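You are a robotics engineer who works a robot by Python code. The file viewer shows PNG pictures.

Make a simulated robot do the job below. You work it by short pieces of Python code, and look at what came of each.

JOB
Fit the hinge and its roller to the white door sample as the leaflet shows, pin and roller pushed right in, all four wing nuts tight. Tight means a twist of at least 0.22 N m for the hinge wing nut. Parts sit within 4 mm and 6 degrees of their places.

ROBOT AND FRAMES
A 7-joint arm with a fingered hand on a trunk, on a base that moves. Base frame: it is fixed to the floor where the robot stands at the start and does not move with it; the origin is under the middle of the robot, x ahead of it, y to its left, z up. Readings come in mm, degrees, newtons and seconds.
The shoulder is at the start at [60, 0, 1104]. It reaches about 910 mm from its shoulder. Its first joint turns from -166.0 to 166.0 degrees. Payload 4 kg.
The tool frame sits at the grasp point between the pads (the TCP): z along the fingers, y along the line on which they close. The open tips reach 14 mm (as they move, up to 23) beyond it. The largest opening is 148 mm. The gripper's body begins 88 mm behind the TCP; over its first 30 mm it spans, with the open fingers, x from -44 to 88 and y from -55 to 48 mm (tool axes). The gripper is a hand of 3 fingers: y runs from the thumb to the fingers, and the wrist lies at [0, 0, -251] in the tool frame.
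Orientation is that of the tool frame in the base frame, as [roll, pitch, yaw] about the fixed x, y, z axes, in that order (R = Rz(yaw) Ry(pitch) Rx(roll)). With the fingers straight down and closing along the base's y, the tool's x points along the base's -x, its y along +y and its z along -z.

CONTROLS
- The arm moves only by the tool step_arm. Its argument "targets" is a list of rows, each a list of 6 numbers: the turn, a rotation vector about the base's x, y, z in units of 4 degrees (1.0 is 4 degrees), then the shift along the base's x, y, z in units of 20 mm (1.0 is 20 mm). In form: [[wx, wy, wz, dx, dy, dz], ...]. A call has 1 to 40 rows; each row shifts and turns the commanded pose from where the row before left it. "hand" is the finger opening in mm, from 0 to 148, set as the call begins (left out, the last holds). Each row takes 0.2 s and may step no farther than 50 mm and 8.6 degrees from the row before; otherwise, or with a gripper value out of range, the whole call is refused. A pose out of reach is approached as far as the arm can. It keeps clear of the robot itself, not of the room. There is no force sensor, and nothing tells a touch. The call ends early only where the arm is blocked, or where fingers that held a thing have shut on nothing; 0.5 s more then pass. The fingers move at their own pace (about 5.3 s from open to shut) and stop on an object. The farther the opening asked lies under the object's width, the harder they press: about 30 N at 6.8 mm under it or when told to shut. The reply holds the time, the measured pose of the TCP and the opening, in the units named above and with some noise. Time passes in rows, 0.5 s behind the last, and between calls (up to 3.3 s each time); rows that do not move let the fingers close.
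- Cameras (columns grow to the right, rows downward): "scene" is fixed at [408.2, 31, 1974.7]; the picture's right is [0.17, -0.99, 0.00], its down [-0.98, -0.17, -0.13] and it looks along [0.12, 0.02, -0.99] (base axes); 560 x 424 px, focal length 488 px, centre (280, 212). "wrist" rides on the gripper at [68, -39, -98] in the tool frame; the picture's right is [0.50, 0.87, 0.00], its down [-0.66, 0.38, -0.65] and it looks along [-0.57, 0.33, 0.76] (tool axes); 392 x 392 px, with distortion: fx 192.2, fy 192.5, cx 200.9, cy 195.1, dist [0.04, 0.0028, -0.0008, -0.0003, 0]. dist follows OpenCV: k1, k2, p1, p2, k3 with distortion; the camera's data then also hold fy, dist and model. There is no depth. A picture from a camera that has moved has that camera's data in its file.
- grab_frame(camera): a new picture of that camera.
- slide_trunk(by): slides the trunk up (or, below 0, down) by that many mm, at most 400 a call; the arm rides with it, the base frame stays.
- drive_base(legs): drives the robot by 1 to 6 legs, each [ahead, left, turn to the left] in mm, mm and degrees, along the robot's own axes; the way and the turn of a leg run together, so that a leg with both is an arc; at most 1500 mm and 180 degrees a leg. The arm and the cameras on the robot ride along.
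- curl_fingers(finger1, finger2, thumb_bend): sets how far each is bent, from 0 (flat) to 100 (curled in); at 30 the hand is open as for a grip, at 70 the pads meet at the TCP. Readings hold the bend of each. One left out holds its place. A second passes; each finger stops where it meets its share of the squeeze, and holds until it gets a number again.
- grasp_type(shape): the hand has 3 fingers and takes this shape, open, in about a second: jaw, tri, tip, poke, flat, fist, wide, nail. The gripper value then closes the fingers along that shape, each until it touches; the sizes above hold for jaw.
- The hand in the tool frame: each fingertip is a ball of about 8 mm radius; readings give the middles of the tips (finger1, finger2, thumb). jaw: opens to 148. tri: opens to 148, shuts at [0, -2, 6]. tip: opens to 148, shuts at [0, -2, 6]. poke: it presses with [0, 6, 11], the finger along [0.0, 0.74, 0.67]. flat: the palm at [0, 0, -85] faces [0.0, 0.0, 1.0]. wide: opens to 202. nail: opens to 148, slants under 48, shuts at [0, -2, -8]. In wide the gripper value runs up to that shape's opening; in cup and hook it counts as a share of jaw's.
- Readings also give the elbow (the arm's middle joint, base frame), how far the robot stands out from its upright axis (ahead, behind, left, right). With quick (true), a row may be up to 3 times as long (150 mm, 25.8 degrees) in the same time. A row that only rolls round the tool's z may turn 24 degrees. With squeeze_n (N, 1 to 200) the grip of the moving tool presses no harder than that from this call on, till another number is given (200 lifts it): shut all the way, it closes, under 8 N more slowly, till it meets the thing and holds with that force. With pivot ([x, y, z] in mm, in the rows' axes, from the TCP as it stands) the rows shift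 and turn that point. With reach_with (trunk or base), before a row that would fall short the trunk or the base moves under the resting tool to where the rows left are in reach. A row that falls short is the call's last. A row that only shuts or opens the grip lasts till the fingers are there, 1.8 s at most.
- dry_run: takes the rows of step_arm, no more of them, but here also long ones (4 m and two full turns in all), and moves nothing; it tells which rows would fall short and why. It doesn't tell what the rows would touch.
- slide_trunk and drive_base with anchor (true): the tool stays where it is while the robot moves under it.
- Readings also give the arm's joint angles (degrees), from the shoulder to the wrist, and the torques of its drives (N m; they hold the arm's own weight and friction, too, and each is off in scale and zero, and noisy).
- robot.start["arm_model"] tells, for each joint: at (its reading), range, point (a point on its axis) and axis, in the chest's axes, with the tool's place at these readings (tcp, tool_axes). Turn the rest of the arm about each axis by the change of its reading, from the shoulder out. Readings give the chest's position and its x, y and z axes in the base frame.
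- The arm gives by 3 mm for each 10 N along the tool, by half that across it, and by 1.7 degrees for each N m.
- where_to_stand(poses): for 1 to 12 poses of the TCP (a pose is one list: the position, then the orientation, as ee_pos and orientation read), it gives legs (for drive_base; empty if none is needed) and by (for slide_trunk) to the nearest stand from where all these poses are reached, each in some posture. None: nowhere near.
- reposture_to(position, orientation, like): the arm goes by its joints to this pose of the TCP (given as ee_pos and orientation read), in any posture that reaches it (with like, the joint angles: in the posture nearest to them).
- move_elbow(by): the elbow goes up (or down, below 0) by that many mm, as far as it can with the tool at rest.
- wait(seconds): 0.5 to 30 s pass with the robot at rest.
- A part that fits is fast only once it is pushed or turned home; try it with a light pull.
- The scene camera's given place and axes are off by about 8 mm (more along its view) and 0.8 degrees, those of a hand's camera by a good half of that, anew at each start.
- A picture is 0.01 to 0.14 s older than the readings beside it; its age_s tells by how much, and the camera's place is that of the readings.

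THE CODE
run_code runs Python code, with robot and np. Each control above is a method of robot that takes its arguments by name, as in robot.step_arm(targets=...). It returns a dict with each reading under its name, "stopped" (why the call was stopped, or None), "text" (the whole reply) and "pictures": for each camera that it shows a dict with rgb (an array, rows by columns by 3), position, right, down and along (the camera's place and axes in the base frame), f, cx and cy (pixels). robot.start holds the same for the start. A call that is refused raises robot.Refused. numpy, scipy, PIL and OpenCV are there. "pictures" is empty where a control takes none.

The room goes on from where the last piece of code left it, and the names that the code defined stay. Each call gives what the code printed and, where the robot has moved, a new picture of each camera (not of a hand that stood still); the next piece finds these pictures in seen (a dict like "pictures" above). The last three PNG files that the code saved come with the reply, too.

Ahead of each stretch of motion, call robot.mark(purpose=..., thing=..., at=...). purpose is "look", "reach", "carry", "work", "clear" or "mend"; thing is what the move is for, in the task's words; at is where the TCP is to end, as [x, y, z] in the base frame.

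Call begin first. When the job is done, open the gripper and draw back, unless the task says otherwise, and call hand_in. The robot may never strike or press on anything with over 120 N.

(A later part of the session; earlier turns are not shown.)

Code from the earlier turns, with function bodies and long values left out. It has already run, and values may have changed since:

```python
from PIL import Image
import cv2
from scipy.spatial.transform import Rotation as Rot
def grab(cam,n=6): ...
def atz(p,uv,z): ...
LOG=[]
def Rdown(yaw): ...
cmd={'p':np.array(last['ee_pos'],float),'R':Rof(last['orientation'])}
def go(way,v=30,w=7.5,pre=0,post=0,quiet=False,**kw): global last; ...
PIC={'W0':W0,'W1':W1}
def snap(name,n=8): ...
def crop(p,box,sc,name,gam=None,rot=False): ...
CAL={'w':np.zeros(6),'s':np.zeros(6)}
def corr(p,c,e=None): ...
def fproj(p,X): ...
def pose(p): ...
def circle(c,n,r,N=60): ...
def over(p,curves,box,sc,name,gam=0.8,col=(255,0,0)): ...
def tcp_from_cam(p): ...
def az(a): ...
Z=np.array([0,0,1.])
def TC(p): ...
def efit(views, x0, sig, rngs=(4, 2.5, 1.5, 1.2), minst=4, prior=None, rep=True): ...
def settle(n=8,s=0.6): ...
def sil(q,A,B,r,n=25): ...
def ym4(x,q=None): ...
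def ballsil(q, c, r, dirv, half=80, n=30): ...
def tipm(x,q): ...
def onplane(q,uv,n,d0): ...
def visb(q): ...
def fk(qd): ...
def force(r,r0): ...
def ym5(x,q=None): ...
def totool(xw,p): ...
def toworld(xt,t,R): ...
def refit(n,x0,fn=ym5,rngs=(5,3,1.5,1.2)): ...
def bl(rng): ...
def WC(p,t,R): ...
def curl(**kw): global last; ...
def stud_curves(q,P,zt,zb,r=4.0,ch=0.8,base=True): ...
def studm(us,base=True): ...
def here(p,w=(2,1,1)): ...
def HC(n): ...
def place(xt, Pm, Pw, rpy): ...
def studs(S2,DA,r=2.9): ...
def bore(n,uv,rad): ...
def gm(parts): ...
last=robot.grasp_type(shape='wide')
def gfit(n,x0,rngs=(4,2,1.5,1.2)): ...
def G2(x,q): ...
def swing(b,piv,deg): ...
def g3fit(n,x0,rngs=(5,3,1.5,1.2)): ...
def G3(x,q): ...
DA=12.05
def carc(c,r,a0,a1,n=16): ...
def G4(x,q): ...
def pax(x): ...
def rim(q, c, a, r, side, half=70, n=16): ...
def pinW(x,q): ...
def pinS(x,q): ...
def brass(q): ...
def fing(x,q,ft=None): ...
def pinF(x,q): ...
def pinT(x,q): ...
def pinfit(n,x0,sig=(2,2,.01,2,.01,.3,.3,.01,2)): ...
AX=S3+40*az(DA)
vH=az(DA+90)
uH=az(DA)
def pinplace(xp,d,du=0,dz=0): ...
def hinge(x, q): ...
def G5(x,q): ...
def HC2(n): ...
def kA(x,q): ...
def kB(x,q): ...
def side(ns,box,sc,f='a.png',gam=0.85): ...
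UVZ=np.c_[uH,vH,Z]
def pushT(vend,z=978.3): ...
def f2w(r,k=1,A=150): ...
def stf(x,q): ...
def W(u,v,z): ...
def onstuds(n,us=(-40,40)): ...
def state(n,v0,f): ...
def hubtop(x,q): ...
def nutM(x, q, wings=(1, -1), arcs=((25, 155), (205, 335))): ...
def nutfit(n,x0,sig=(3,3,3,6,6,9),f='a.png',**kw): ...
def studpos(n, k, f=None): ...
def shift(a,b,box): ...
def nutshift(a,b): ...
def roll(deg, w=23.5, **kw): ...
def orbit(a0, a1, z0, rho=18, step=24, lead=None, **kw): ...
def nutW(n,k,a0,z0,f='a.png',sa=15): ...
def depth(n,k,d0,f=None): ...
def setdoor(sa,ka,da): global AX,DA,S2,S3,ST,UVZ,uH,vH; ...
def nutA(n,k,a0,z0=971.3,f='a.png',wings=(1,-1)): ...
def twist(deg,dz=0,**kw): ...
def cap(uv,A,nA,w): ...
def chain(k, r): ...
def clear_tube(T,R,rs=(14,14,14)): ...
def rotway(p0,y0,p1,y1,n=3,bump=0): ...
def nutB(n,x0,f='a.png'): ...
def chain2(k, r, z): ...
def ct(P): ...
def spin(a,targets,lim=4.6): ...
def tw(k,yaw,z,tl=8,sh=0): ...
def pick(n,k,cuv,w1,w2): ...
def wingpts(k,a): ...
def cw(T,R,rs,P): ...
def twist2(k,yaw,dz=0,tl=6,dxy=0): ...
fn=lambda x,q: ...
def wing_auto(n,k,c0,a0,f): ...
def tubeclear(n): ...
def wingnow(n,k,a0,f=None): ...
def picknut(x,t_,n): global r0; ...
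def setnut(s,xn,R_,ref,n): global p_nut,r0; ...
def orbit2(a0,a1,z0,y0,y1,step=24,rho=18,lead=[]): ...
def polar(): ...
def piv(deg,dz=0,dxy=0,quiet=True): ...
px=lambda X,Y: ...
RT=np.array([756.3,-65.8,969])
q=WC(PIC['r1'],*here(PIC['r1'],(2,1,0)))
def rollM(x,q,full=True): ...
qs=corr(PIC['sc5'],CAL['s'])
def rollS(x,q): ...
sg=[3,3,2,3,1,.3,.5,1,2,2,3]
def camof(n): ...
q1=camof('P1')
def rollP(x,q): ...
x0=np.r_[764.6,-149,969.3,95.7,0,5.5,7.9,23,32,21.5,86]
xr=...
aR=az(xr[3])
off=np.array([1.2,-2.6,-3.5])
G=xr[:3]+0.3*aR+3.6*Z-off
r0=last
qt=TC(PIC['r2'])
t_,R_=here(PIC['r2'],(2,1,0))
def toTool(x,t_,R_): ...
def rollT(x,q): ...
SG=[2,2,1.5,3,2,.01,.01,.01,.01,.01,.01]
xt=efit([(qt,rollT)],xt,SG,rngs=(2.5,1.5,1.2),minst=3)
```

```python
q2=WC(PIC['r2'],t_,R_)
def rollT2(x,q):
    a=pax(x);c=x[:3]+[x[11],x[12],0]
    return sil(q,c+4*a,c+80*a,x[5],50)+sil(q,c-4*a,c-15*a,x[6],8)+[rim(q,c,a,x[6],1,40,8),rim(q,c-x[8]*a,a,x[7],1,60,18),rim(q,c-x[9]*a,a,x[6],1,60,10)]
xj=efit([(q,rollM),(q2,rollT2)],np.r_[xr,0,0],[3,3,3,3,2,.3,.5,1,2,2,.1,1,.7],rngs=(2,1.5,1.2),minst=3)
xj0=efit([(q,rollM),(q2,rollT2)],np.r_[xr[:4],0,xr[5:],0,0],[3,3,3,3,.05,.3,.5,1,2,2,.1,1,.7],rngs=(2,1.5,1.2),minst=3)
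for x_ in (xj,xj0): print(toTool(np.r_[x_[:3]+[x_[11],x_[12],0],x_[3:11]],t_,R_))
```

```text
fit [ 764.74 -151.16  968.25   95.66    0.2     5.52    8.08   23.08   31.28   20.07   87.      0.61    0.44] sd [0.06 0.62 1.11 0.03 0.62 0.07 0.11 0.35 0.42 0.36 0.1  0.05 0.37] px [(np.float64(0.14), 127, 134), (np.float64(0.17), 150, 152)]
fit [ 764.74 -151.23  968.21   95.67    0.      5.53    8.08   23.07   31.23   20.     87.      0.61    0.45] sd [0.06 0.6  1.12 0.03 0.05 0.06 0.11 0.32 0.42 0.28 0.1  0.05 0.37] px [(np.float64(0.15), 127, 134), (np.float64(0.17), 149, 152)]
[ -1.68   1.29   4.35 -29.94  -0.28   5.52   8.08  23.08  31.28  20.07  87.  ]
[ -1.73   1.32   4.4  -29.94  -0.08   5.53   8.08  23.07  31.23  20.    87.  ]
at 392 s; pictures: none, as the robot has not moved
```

```python
go([(cmd['p']-1.2*Z-1.6*aR,None,3)],quiet=True)
curl(finger1=74.2,finger2=49,thumb_bend=68.6);settle(4,0.5);print(force(last,r0))
snap('r3');PIC['r3']['r']['cmd']=(cmd['p'].copy(),cmd['R'])
xt=np.r_[-0.5,0.4,3.2,-30,0,5.52,8.08,23.07,31.25,20,87]
def rfit(n,x0,f='a.png',hi=78):
    qt=TC(PIC[n])
    def fn(x,q):
        a=pax(x);c=x[:3]
        return sil(q,c+18*a,c+hi*a,x[5],40)+sil(q,c-6*a,c-15*a,x[6],8)+[rim(q,c,a,x[6],1,40,8),rim(q,c-x[8]*a,a,x[7],1,60,18),rim(q,c-x[9]*a,a,x[6],1,60,10)]
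    x=efit([(qt,fn)],x0,[2,2,1.5,3,3]+[.01]*6,rngs=(3,2,1.5,1.2),minst=3);over(qt,fn(x,qt),(120,0,290,270),4,f);return x
xt=rfit('r3',xt)
```

```text
time:394.0 | ee_pos:[764.1, -150.3, 971.4] | orientation:[-179.9, 0.1, 65.8] | finger_gap:7.2 | bend:[67.0, 49.0, 69.0] | fingertips:[[9.6, 8.9, 6.5], [-40.8, 23.5, 6.0], [0.4, -12.7, 6.7]] | joint angles:[-7.4, 55.0, -45.7, 63.2, 37.2, 75.4, -9.7] | joint torques:[0.46, -18.83, -4.05, -6.51, 0.01, -0.18, -0.1] | stopped:None
time:394.5 | ee_pos:[763.9, -150.6, 971.0] | finger_gap:7.2 | bend:[67.0, 49.0, 67.0] | fingertips:[[9.6, 9.2, 6.4], [-40.8, 23.5, 6.0], [0.5, -9.4, 5.3]]
time:395.0 | ee_pos:[763.9, -150.5, 971.0] | finger_gap:7.2 | bend:[67.0, 49.0, 67.0] | fingertips:[[9.6, 9.2, 6.4], [-40.8, 23.5, 6.0], [0.0, -10.3, 5.2]]
time:395.5 | ee_pos:[763.9, -150.5, 971.0] | finger_gap:7.2 | bend:[67.0, 49.0, 67.0] | fingertips:[[9.6, 9.2, 6.4], [-40.8, 23.5, 6.0], [0.0, -10.3, 5.2]]
[-1.  -0.2 -1.4]
fit [ -0.8    3.03   1.53 -30.86  -2.16   5.52   8.08  23.07  31.25  20.    87.  ] sd [0.24 0.15 0.21 0.04 0.22 0.01 0.01 0.01 0.01 0.01 0.01] px [(np.float64(0.15), 128, 132)]
at 395 s; pictures: scene, wrist, a.png
```

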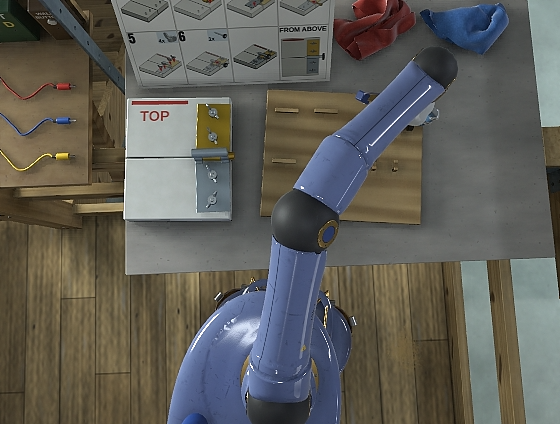

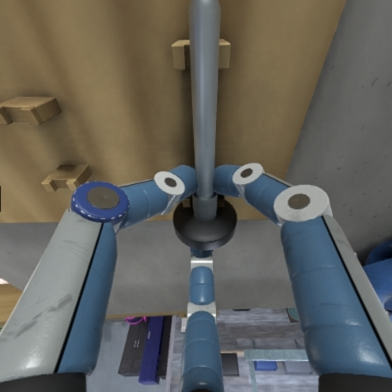

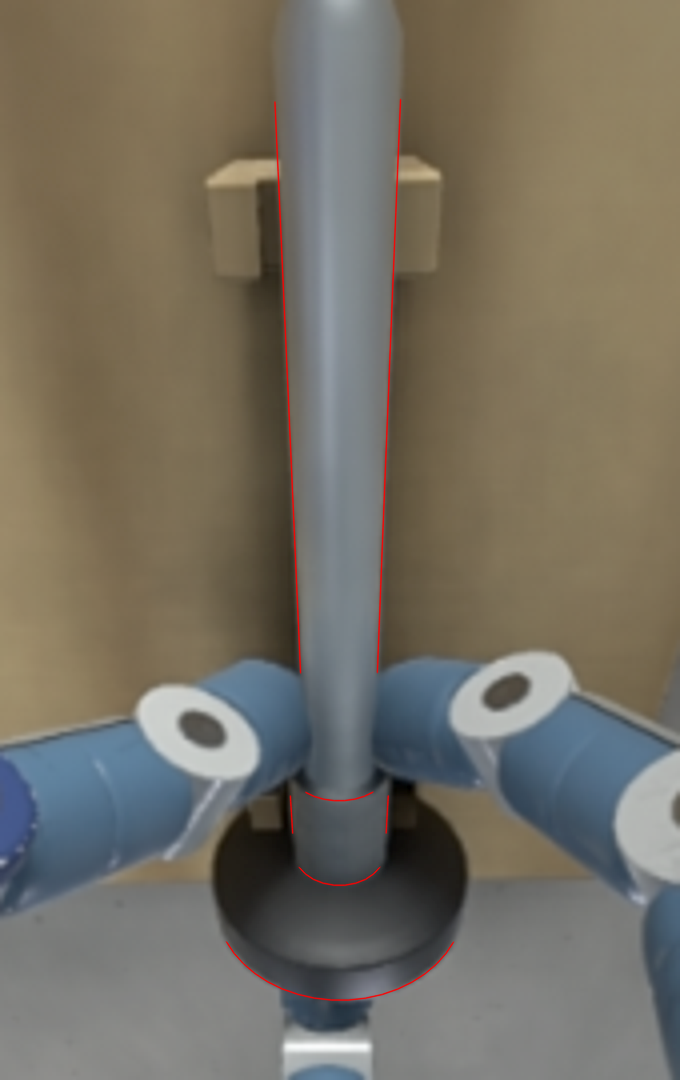

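```python
curl(finger2=54.5);settle(2,0.5)
snap('r4');PIC['r4']['r']['cmd']=(cmd['p'].copy(),cmd['R']);xt=rfit('r4',xt)
```

```text
time:396.7 | ee_pos:[764.8, -150.4, 971.2] | orientation:[-179.9, 0.1, 65.8] | finger_gap:7.2 | bend:[68.0, 53.0, 67.0] | fingertips:[[9.6, 6.5, 6.2], [-35.5, 20.5, 5.8], [0.3, -14.0, 6.0]] | joint angles:[-7.3, 55.1, -45.7, 63.0, 37.2, 75.4, -9.7] | joint torques:[0.88, -18.36, -4.18, -7.21, -0.08, 0.15, -0.03] | stopped:None
time:397.2 | ee_pos:[764.5, -150.6, 971.3] | finger_gap:6.8 | bend:[67.0, 53.0, 69.0] | fingertips:[[10.9, 7.1, 5.8], [-34.3, 21.3, 6.1], [0.2, -11.8, 7.1]]
time:397.7 | ee_pos:[764.6, -150.6, 971.3] | finger_gap:6.8 | bend:[67.0, 53.0, 69.0] | fingertips:[[10.9, 7.1, 5.8], [-34.3, 21.3, 6.1], [0.2, -11.8, 7.1]]
fit [  0.38   0.86   1.76 -30.2   -1.71   5.52   8.08  23.07  31.25  20.    87.  ] sd [0.23 0.14 0.21 0.04 0.22 0.01 0.01 0.01 0.01 0.01 0.01] px [(np.float64(0.16), 130, 132)]
at 398 s; pictures: scene, wrist, a.png
```

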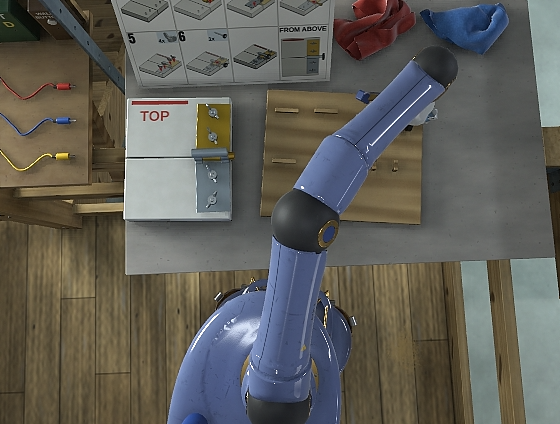

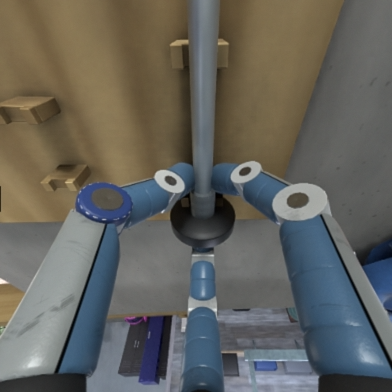

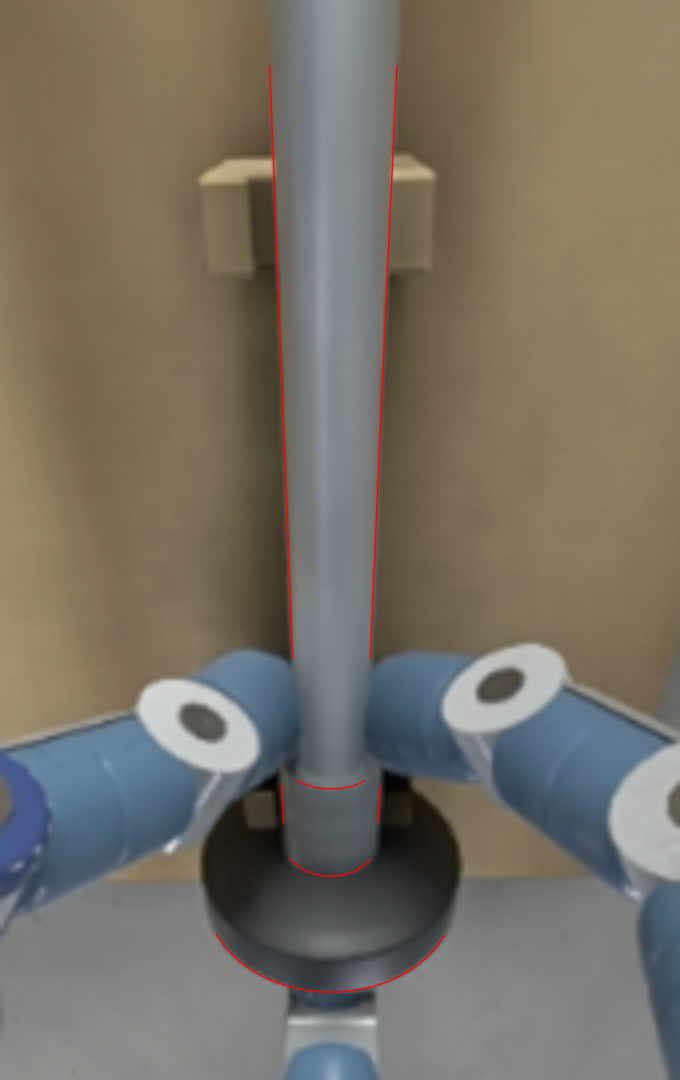

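```python
setdoor(np.array([659.2,221.4,985.]),2,10.4)
TU=AX+1.0*uH+1.0*vH;TU[2]=1008.7;aT=az(DA+92);mouth=TU-35*aT;print(TU,mouth)
robot.mark(purpose="carry",thing="roller",at=(mouth-100*aT+2*Z).tolist())
go([(cmd['p']+16*Z,None,5.4)]);print(force(last,r0))
snap('r5');xt=rfit('r5',xt)
```

```text
[ 620.66  215.34 1008.7 ] [ 628.18  181.16 1008.7 ]
time:398.6 | ee_pos:[763.1, -151.0, 988.1] | orientation:[-179.9, 0.1, 65.7] | finger_gap:6.8 | bend:[67.0, 53.0, 69.0] | fingertips:[[10.9, 7.1, 5.8], [-34.3, 21.3, 6.1], [0.2, -11.8, 7.1]] | joint angles:[-7.1, 54.0, -45.9, 61.8, 36.5, 77.4, -9.1] | joint torques:[0.38, -18.98, -4.21, -6.74, -0.01, 0.07, -0.09] | stopped:None
  err [-0.37 -3.15 -2.52] [-0.05  0.13 -0.26]
[ 0.5 -0.  -1.1]
fit [  0.29   1.03   1.84 -29.8   -1.77   5.52   8.08  23.07  31.25  20.    87.  ] sd [0.22 0.13 0.2  0.04 0.21 0.01 0.01 0.01 0.01 0.01 0.01] px [(np.float64(0.14), 130, 132)]
at 399 s; pictures: scene, wrist, a.png
```

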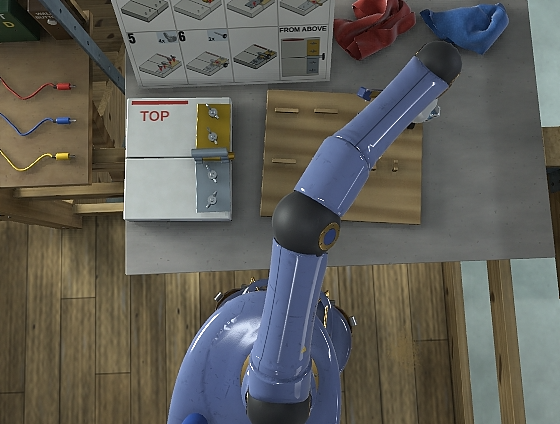

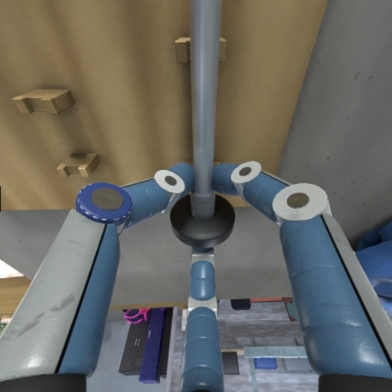

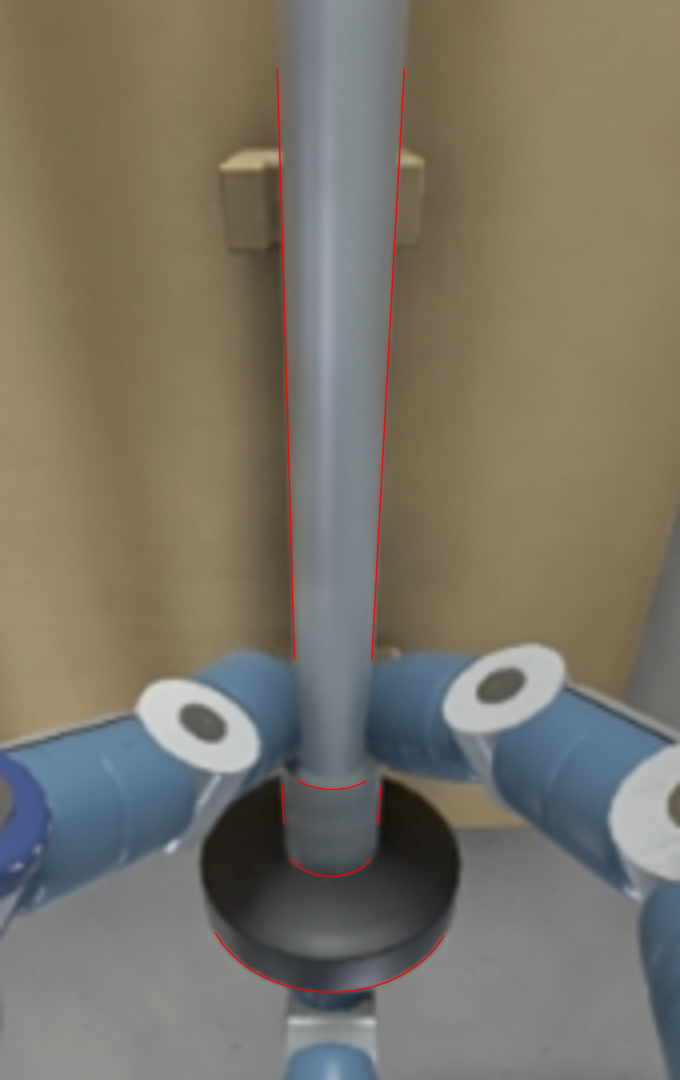

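```python
x2=rfit('r2',np.r_[-1.7,1.3,4.4,-30,0,xt[5:]],None)
def tubeM(x,q,lo=-33,hi=33,ends=True):
    v=pax(x);t=x[:3];L=sil(q,t+lo*v,t+hi*v,x[5],40)
    if ends:
        for s_ in (-1,1): L+=[rim(q,t+s_*x[6]*v,v,x[5],1,60,14)]
    return L
def CW(n): return WC(PIC[n],*here(PIC[n],(2,1,0.3)))
names=['n3a','n3b','n3c','n3f','n3h','n3i','n4c','n4d']
x0=np.r_[TU,102.4,0,9.6,35]
xT=efit([(CW(n),tubeM) for n in names],x0,[3,3,3,3,1,.5,2],rngs=(4,3,2,1.5),minst=4)
ims=[]
for n in names:
    qq=CW(n);c=np.clip(fproj(qq,xT[None,:3])[0].round().astype(int),75,392-75);ims.append(over(qq,tubeM(xT,qq)+[circle(xT[:3]-xT[6]*pax(xT),pax(xT),6.3)],(c[0]-75,c[1]-75,c[0]+75,c[1]+75),3,None))
Image.fromarray(np.vstack([np.hstack(ims[:4]),np.hstack(ims[4:])])).save('a.png')
```

```text
fit [ -1.59   1.26   4.25 -29.96  -0.35   5.52   8.08  23.07  31.25  20.    87.  ] sd [0.23 0.14 0.22 0.04 0.23 0.01 0.01 0.01 0.01 0.01 0.01] px [(np.float64(0.18), 132, 132)]
fit [ 619.99  216.28 1010.28  101.54    0.69    9.4    34.81] sd [0.03 0.04 0.03 0.08 0.08 0.01 0.05] px [(np.float64(0.81), 51, 108), (np.float64(0.62), 96, 108), (np.float64(0.42), 96, 108), (np.float64(0.42), 95, 108), (np.float64(0.53), 81, 108), (np.float64(1.11), 103, 108), (np.float64(0.53), 74, 108), (np.float64(1.14), 20, 108)]
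at 399 s; pictures: a.png
```

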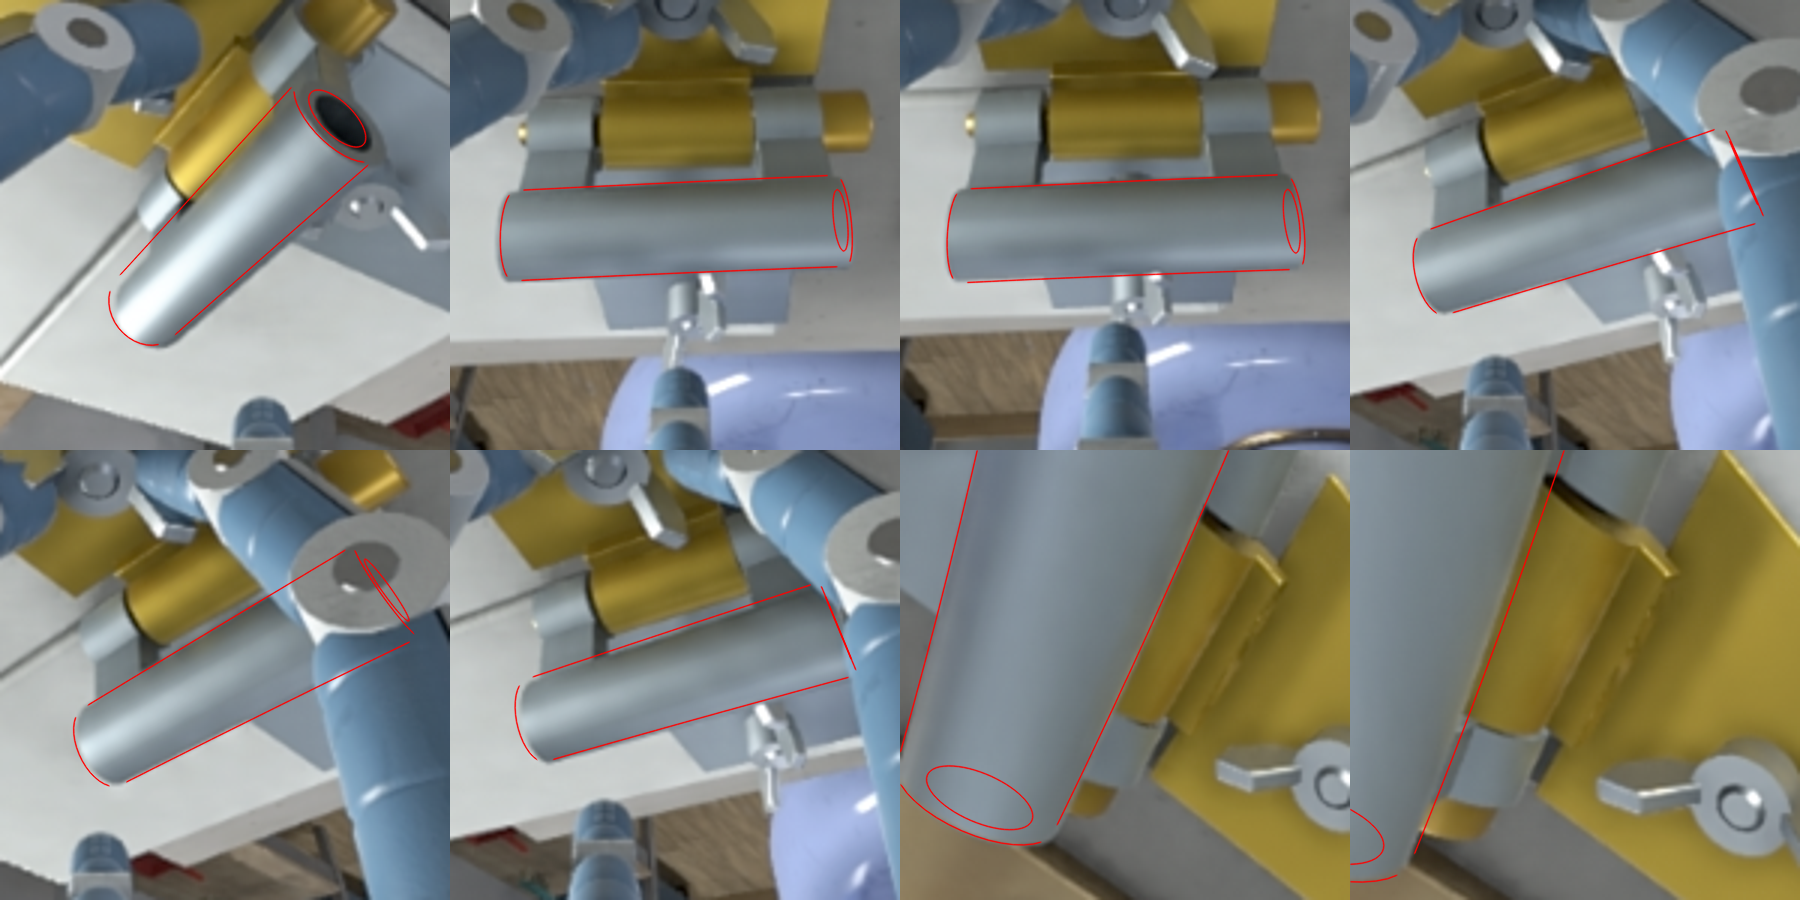

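```python
cand=[]
for n,p in PIC.items():
    if p['rgb'].shape[0]==392 and 'r' in p and p['r']['time']>225 and p['r']['time']<388:
        qq=WC(p,*here(p,(2,1,0)));uv=fproj(qq,np.array([xT[:3]-20*pax(xT),xT[:3]+20*pax(xT)]))
        if ((uv>5)&(uv<387)).all(1).any() and (xT[:3]-qq['position'])@qq['along']>0:
            a=p['rgb'].astype(float);m=(a[...,2]>1.35*a[...,0]+3).astype(np.uint8);qq['mask']=cv2.dilate(m,np.ones((5,5),np.uint8))>0
            d=(qq['position']-xT[:3])@UVZ;cand.append((n,qq));print(n,p['r']['time'],d.round(),end=' | ')
print()
xT2=efit([(qq,tubeM) for n,qq in cand],xT,[3,3,3,3,1,.5,2],rngs=(3,2.5,2),minst=4)
for n,qq in cand:
    xx=efit([(qq,tubeM)],xT2,[1,1,1,1,.01,.01,.01],rngs=(2.5,1.5,1.2),minst=4,rep=False);print(n,((xx[:3]-xT2[:3])@UVZ).round(1),xx[3].round(1))
```

```text
N23 233.1 [-67.  69. 100.] | N24 234.6 [-69.  69.  80.] | N25 235.5 [-70.  69.  75.] | N26 237.2 [-79.  64.  82.] | N27 243.0 [-72.  72.  79.] | N28 255.9 [-42.  79.  76.] | N29 260.6 [ 23.  -3. 105.] | N30 262.2 [23.  2. 77.] | N31 264.3 [25.  4. 76.] | N32 266.9 [ 18. -27.  75.] | N33 268.3 [ 10. -37.  76.] | N34 271.1 [ 20. -14. 108.] | N35 274.9 [19. -7. 81.] | N36 275.9 [ 16. -22.  81.] | N37 283.8 [-116.    9.   97.] | N38 287.0 [-114.    6.   70.] | N39_0 287.9 [-111.   16.   70.] | N39_1 288.8 [-108.   25.   71.] | N40 292.6 [-114.    6.  123.] | N43 304.1 [ 78. -69. 101.] | N44 305.5 [ 77. -69.  76.] | N45 308.6 [ 88. -67. 101.] | N46 316.3 [ 78. -74.  77.] | n3a 323.5 [ 49. -79.  75.] | n3b 325.4 [103.  -5.  75.] | n3c 326.7 [109.  -3.  68.] | n3d 334.9 [108.  -5.  72.] | n3e 336.7 [103. -24.  73.] | n3f 337.6 [ 99. -31.  73.] | n3g 338.5 [ 93. -42.  73.] | n3h 339.4 [ 87. -47.  73.] | n3i 342.1 [102. -34.  74.] | n4c 353.2 [ 36.  52. 100.] | 
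fit [ 619.93  216.03 1010.04  102.66    0.05    9.48   35.15] sd [0.01 0.02 0.01 0.03 0.04 0.01 0.02] px [(np.float64(1.07), 63, 108), (np.float64(0.68), 71, 108), (np.float64(0.67), 63, 108), (np.float64(1.12), 75, 108), (np.float64(0.76), 80, 108), (np.float64(0.74), 94, 108), (np.float64(1.21), 73, 108), (np.float64(1.2), 72, 108), (np.float64(0.37), 78, 108), (np.float64(0.6), 67, 108), (np.float64(0.48), 50, 108), (np.float64(1.16), 88, 108), (np.float64(1.16), 52, 108), (np.float64(1.58), 87, 108), (np.float64(0.96), 105, 108), (np.float64(0.61), 99, 108), (np.float64(0.87), 101, 108), (np.float64(0.55), 83, 108), (np.float64(0.91), 97, 108), (np.float64(1.01), 59, 108), (np.float64(0.55), 66, 108), (np.float64(0.97), 66, 108), (np.float64(0.58), 98, 108), (np.float64(1.38), 91, 108), (np.float64(0.7), 93, 108), (np.float64(0.63), 103, 108), (np.float64(0.97), 103, 108), (np.float64(0.47), 84, 108), (np.float64(0.35), 86, 108), (np.float64(0.48), 80, 108), (np.float64(0.56), 66, 108), (np.float64(1.24), 92, 108), (np.float64(0.73), 73, 108)]
N23 [0.3 1.5 0.3] 102.2
N24 [ 0.7  0.  -0.5] 102.6
N25 [ 0.5 -0.2 -0.9] 103.3
N26 [-0.4  1.2 -0.5] 101.9
N27 [-0.3  1.5 -0.1] 102.2
N28 [ 0.2  1.4 -0.1] 102.5
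N29 [-0.9  0.3 -0.7] 102.3
N30 [ 0.3 -0.5 -0.4] 102.4
N31 [ 0.1 -0.  -0. ] 102.6
N32 [ 0.1 -0.4 -0.1] 102.5
N33 [-0.1 -1.  -0. ] 102.5
N34 [-0.6  0.5 -0.1] 102.4
N35 [-0.3 -0.2 -0.2] 104.1
N36 [ 0.6 -0.5 -0.6] 102.4
N37 [ 0.1  0.7 -1. ] 102.6
N38 [0.3 0.  0.4] 103.7
N39_0 [-0.2  0.6 -0. ] 103.7
N39_1 [-1.6  0.9  0.9] 102.3
N40 [-0.7  0.5 -0.5] 102.9
N43 [ 1.3 -0.9  0.7] 101.7
N44 [-1.1  0.9 -0.8] 102.2
N45 [0.2 0.1 1.2] 102.2
N46 [-0.5 -0.1 -0.2] 102.2
n3a [-1.1 -0.3  0.7] 102.3
n3b [0.3 0.6 0.6] 102.7
n3c [-0.4  0.6 -0.4] 102.3
n3d [-0.6 -0.   0.5] 102.3
n3e [-0.4  0.7 -0.2] 103.0
n3f [0.1 0.1 0.1] 102.3
n3g [ 0.5 -1.1  0.7] 102.0
n3h [-1.   0.4 -0.7] 102.2
n3i [-1.4 -0.3 -0. ] 102.7
n4c [0.2 1.1 0.3] 102.2
at 399 s; pictures: none, as the robot has not moved
```

```python
TU=np.array([619.8,216.2,1010.]);aT=az(102.35);mouth=TU-35.1*aT;nT=np.cross(aT,Z)
def rollpose(xt,d,yawfix=0.3):
    a=pax(np.r_[xt[:4],xt[4]+0.3]);R0=Rdown(102.35+xt[3]+yawfix);b=R0@a;at=az(102.35+yawfix)
    k=np.cross(b,at);R=Rot.from_rotvec(k/np.linalg.norm(k)*np.arcsin(np.linalg.norm(k))).as_matrix()@R0
    return mouth+d*aT-R@(xt[:3]+87*a),R
off=np.array([0.6,-1.2,-1.5])
P,Rr=rollpose(xt,-6);P=P-off;print(P,Rot.from_matrix(Rr).as_euler('xyz',degrees=True))
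p=cmd['p'].copy()
go([(p+[-5,10,22],None,12),(P-45*aT+3*Z+4*nT,Rr,26),(P-14*aT,None,15),(P,None,7)],post=1)
snap('r6');xt=rfit('r6',xt)
def tipnow(n):
    t_,R_=here(PIC[n],(2,1,0));a=pax(np.r_[xt[:4],xt[4]+0.3]);tp=t_+R_@(xt[:3]+87*a)-mouth;b=R_@a
    print('tip: along %.1f side(+u) %.1f up %.1f | az %.2f pitch %.2f'%(tp@aT,tp@nT,tp[2],np.degrees(np.arctan2(b[1],b[0])),np.degrees(np.arcsin(b[2]))),'TCP-cmd',t_-cmd['p']);return tp
tipnow('r6')
qq=WC(PIC['r6'],*here(PIC['r6'],(2,1,0)));ph=mouth*[1,1,0]+980*Z
over(qq,sil(qq,ph,ph-10*aT,7.5)+[circle(ph-10*aT,aT,7.5)],(160,0,245,60),12,'b.png')
sc=grab('scene',10);crop(sc,(180,120,300,190),9,'c.png')
```

```text
[ 645.96   92.44 1013.33] [179.27   1.28  72.84]
time:402.7 | ee_pos:[647.7, 89.2, 1009.4] | orientation:[179.4, 1.5, 72.6] | finger_gap:6.8 | bend:[67.0, 53.0, 69.0] | fingertips:[[10.9, 7.1, 5.8], [-34.3, 21.3, 6.1], [0.2, -11.8, 7.1]] | joint angles:[-50.7, 32.6, -52.6, 98.1, 26.9, 63.3, 7.4] | joint torques:[0.55, -13.47, -3.7, -7.84, -0.07, 0.09, -0.14] | stopped:None
  err [ 1.74 -3.24 -3.93] [-0.17  0.19 -0.24]
fit [  0.32   1.23   1.93 -29.8   -1.68   5.52   8.08  23.07  31.25  20.    87.  ] sd [0.23 0.14 0.22 0.04 0.22 0.01 0.01 0.01 0.01 0.01 0.01] px [(np.float64(0.26), 130, 132)]
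tip: along -8.2 side(+u) 1.4 up -2.5 | az 102.41 pitch -0.22 TCP-cmd [ 1.86 -3.12 -3.57]
at 403 s; pictures: scene, wrist, a.png, b.png, c.png
```

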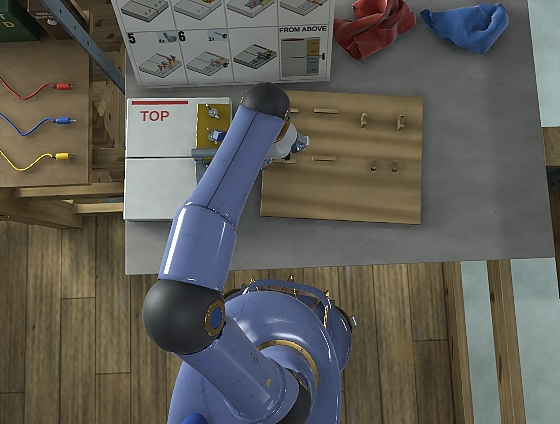

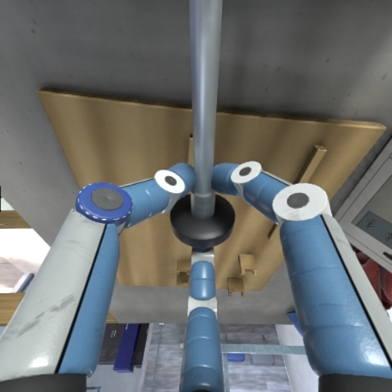

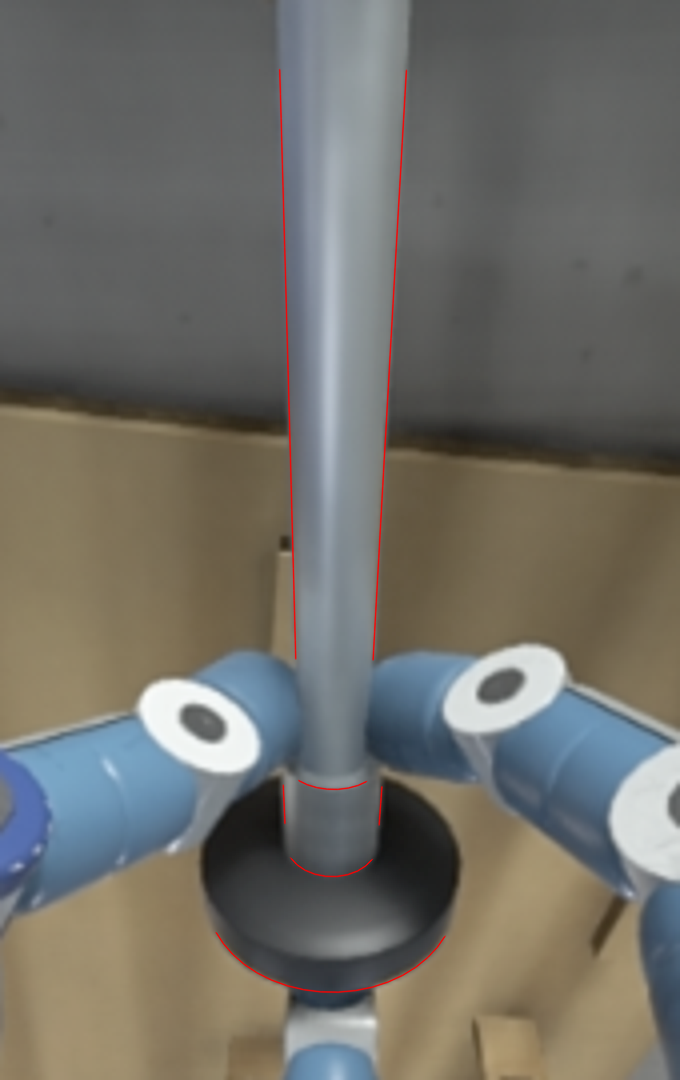

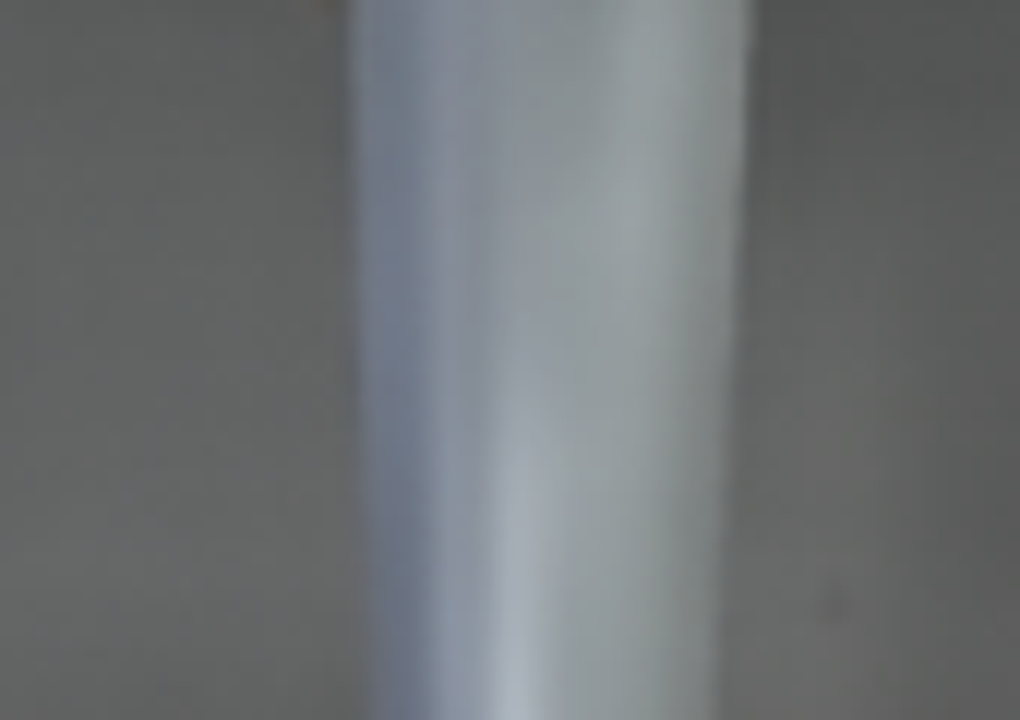

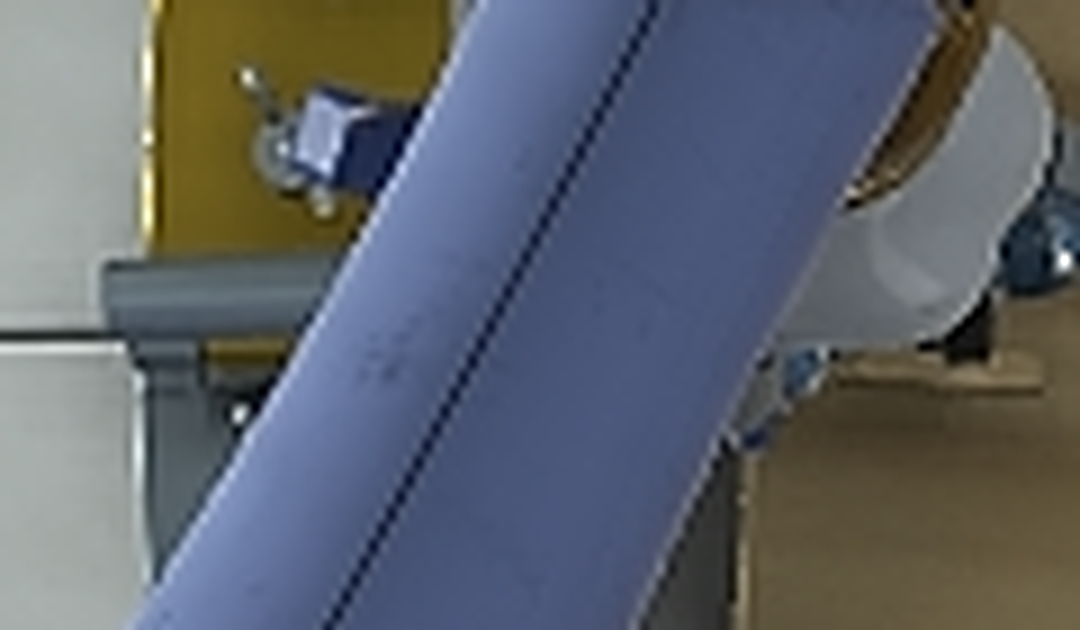

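```python
go([(cmd['p']+6.6*aT-1.4*nT+2.6*Z,None,3.6)]);snap('r7');tp=tipnow('r7')
def vern(n,f='b.png',box=(160,0,245,60)):
    qq=WC(PIC[n],*here(PIC[n],(2,1,0)));ph=mouth*[1,1,0]+980*Z
    over(qq,sil(qq,ph,ph-12*aT,7.5)+[circle(ph-12*aT,aT,7.5),circle(mouth,aT,9.5)]+sil(qq,mouth,mouth+70*aT,9.5),box,1000//(box[2]-box[0]),f,0.7)
vern('r7')
```

```text
time:403.6 | ee_pos:[644.5, 96.2, 1012.0] | orientation:[179.4, 1.5, 72.8] | finger_gap:6.8 | bend:[67.0, 53.0, 69.0] | fingertips:[[10.9, 7.1, 5.8], [-34.3, 21.3, 6.1], [0.2, -11.8, 7.1]] | joint angles:[-51.6, 32.3, -52.7, 98.1, 26.6, 63.5, 8.4] | joint torques:[0.51, -12.73, -3.38, -7.45, -0.04, -0.07, -0.06] | stopped:None
  err [ 1.32 -2.39 -3.93] [-0.17  0.19 -0.04]
tip: along -0.8 side(+u) 0.5 up 0.0 | az 102.54 pitch -0.19 TCP-cmd [ 2.39 -2.2  -3.7 ]
at 404 s; pictures: scene, wrist, b.png
```

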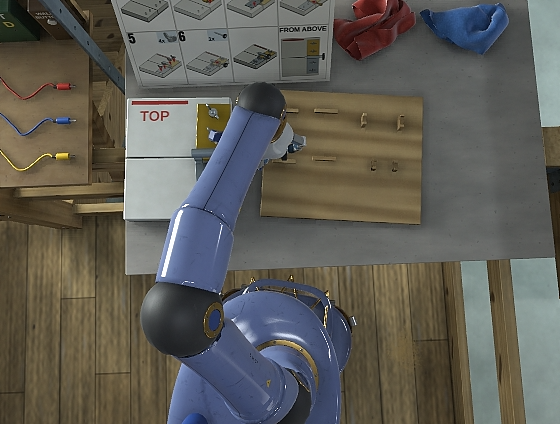

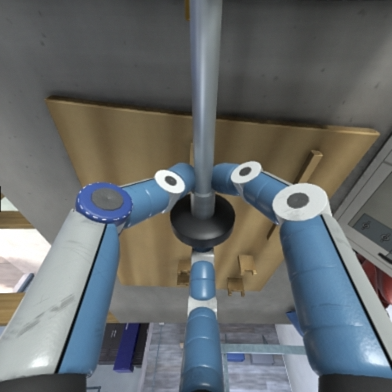

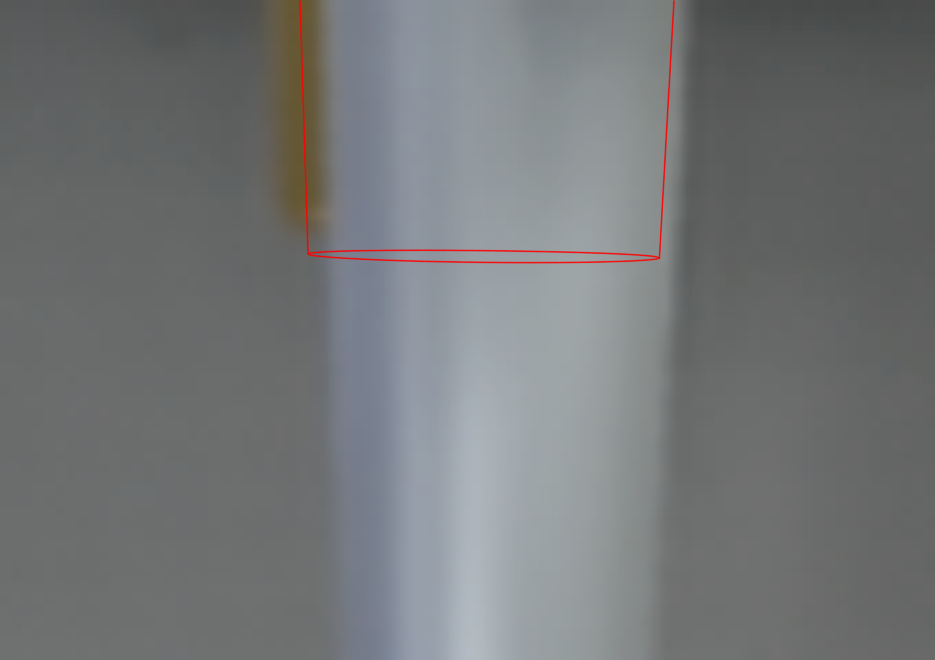

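```python
def headM(x,q):
    c=mouth+x[0]*nT+x[1]*Z;return sil(q,c-1.5*aT,c-8.5*aT,x[2],8)+[rim(q,c-x[3]*aT,aT,x[2]-0.7,1,50,8)]
use=[]
for n,qq in cand:
    uv=fproj(qq,np.array([mouth-30*Z-5*aT]))[0].round().astype(int)
    if (uv>15).all() and (uv<377).all():
        a=qq['rgb'][uv[1]-3:uv[1]+4,uv[0]-3:uv[0]+4].astype(float)
        if (a[...,0]>1.4*a[...,2]).mean()>0.9: use.append((n,qq))
print([n for n,_ in use])
xh=efit([(qq,headM) for n,qq in use],[0,-30,7.7,10.5],[2,2,1,2],rngs=(2.5,2,1.5),minst=4)
ims=[]
for n,qq in (use*3)[:12]:
    c=np.clip(fproj(qq,np.array([mouth-25*Z-5*aT]))[0].round().astype(int),30,362);ims.append(over(qq,headM(xh,qq),(c[0]-30,c[1]-30,c[0]+30,c[1]+30),6,None))
Image.fromarray(np.vstack([np.hstack(ims[:4]),np.hstack(ims[4:8]),np.hstack(ims[8:])])).save('a.png')
qq=WC(PIC['r7'],*here(PIC['r7'],(2,1,0)))
def lft(x,q):
    L=headM(np.r_[x[0],xh[1:]],q)[:2];return [min(L,key=lambda c:fproj(q,c)[:,0].mean())]
print(efit([(qq,lft)],[xh[0]-.5],[3],rngs=(2,1.5),minst=2)-xh[0])
print(tcp_from_cam(PIC['r7'])[0],pose(PIC['r7'])[0])
```

```text
['N33', 'N37', 'N43', 'N44', 'N45', 'N46', 'n3a', 'n3b', 'n3c', 'n3d', 'n3h']
fit [ -1.06 -31.08   7.53  12.  ] sd [0.07 0.1  0.04 0.05] px [(np.float64(0.82), 17, 24), (np.float64(0.42), 22, 24), (np.float64(0.89), 24, 24), (np.float64(0.68), 24, 24), (np.float64(0.77), 22, 24), (np.float64(0.56), 24, 24), (np.float64(0.83), 23, 24), (np.float64(0.18), 17, 24), (np.float64(0.51), 16, 24), (np.float64(1.17), 11, 24), (np.float64(0.41), 23, 24)]
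fit [-1.05] sd [0.1] px [(np.float64(0.11), 3, 8)]
[0.01]
[ 646.1    96.48 1012.35] [ 644.5   96.2 1012. ]
at 404 s; pictures: a.png
```

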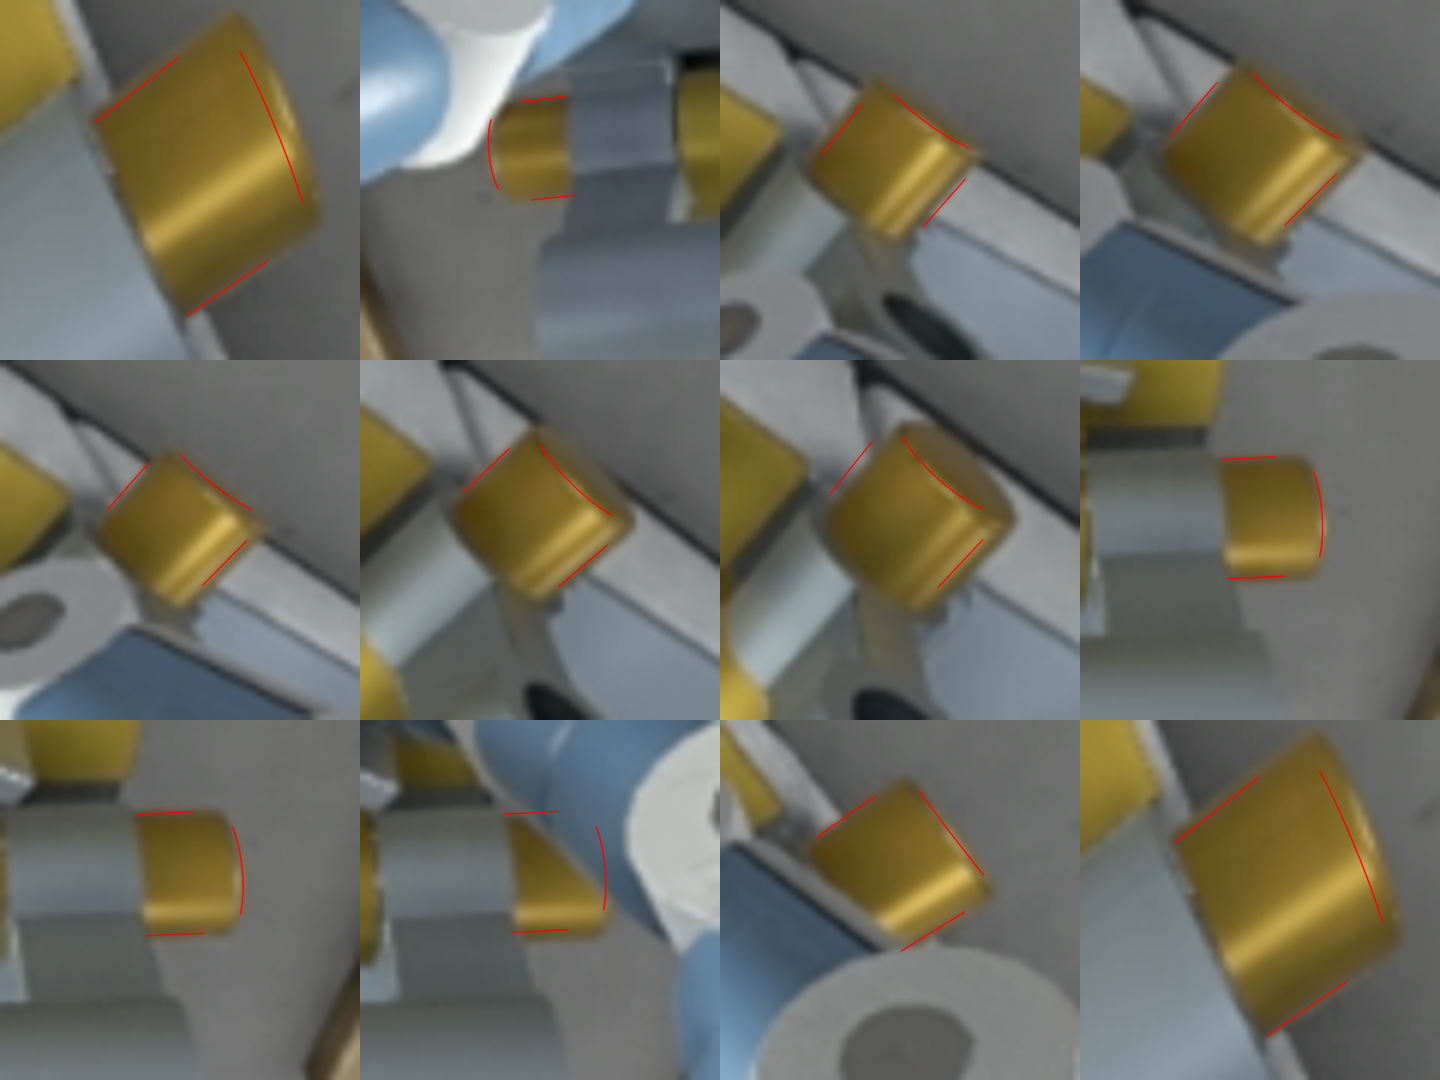

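```python
robot.mark(purpose="work",thing="roller",at=(mouth-20*aT+2*Z).tolist())
r0=last;p=cmd['p']-0.6*nT
go([(p+0.8*aT,None,2),(p+13*aT,None,2.2)]);print(force(last,r0));snap('r8');xt=rfit('r8',xt,hi=68);tp=tipnow('r8');vern('r8',box=(140,0,265,90))
```

```text
time:405.3 | ee_pos:[642.1, 108.0, 1013.1] | orientation:[179.4, 1.5, 72.7] | finger_gap:7.0 | bend:[67.0, 53.0, 69.0] | fingertips:[[10.9, 7.1, 5.8], [-34.3, 21.3, 6.1], [0.2, -11.8, 7.1]] | joint angles:[-54.1, 32.9, -54.1, 98.1, 27.5, 63.9, 9.2] | joint torques:[0.24, -12.67, -3.86, -7.6, -0.01, 0.03, -0.1] | stopped:None
  err [ 2.28 -3.16 -2.83] [-0.17  0.19 -0.14]
[ 0.4 -0.2 -1. ]
fit [  0.43   1.13   1.87 -29.77  -1.54   5.52   8.08  23.07  31.25  20.    87.  ] sd [0.24 0.14 0.24 0.05 0.26 0.01 0.01 0.01 0.01 0.01 0.01] px [(np.float64(0.19), 125, 132)]
tip: along 12.1 side(+u) 0.2 up 0.1 | az 102.46 pitch -0.38 TCP-cmd [ 2.6  -2.34 -3.36]
at 405 s; pictures: scene, wrist, a.png, b.png
```

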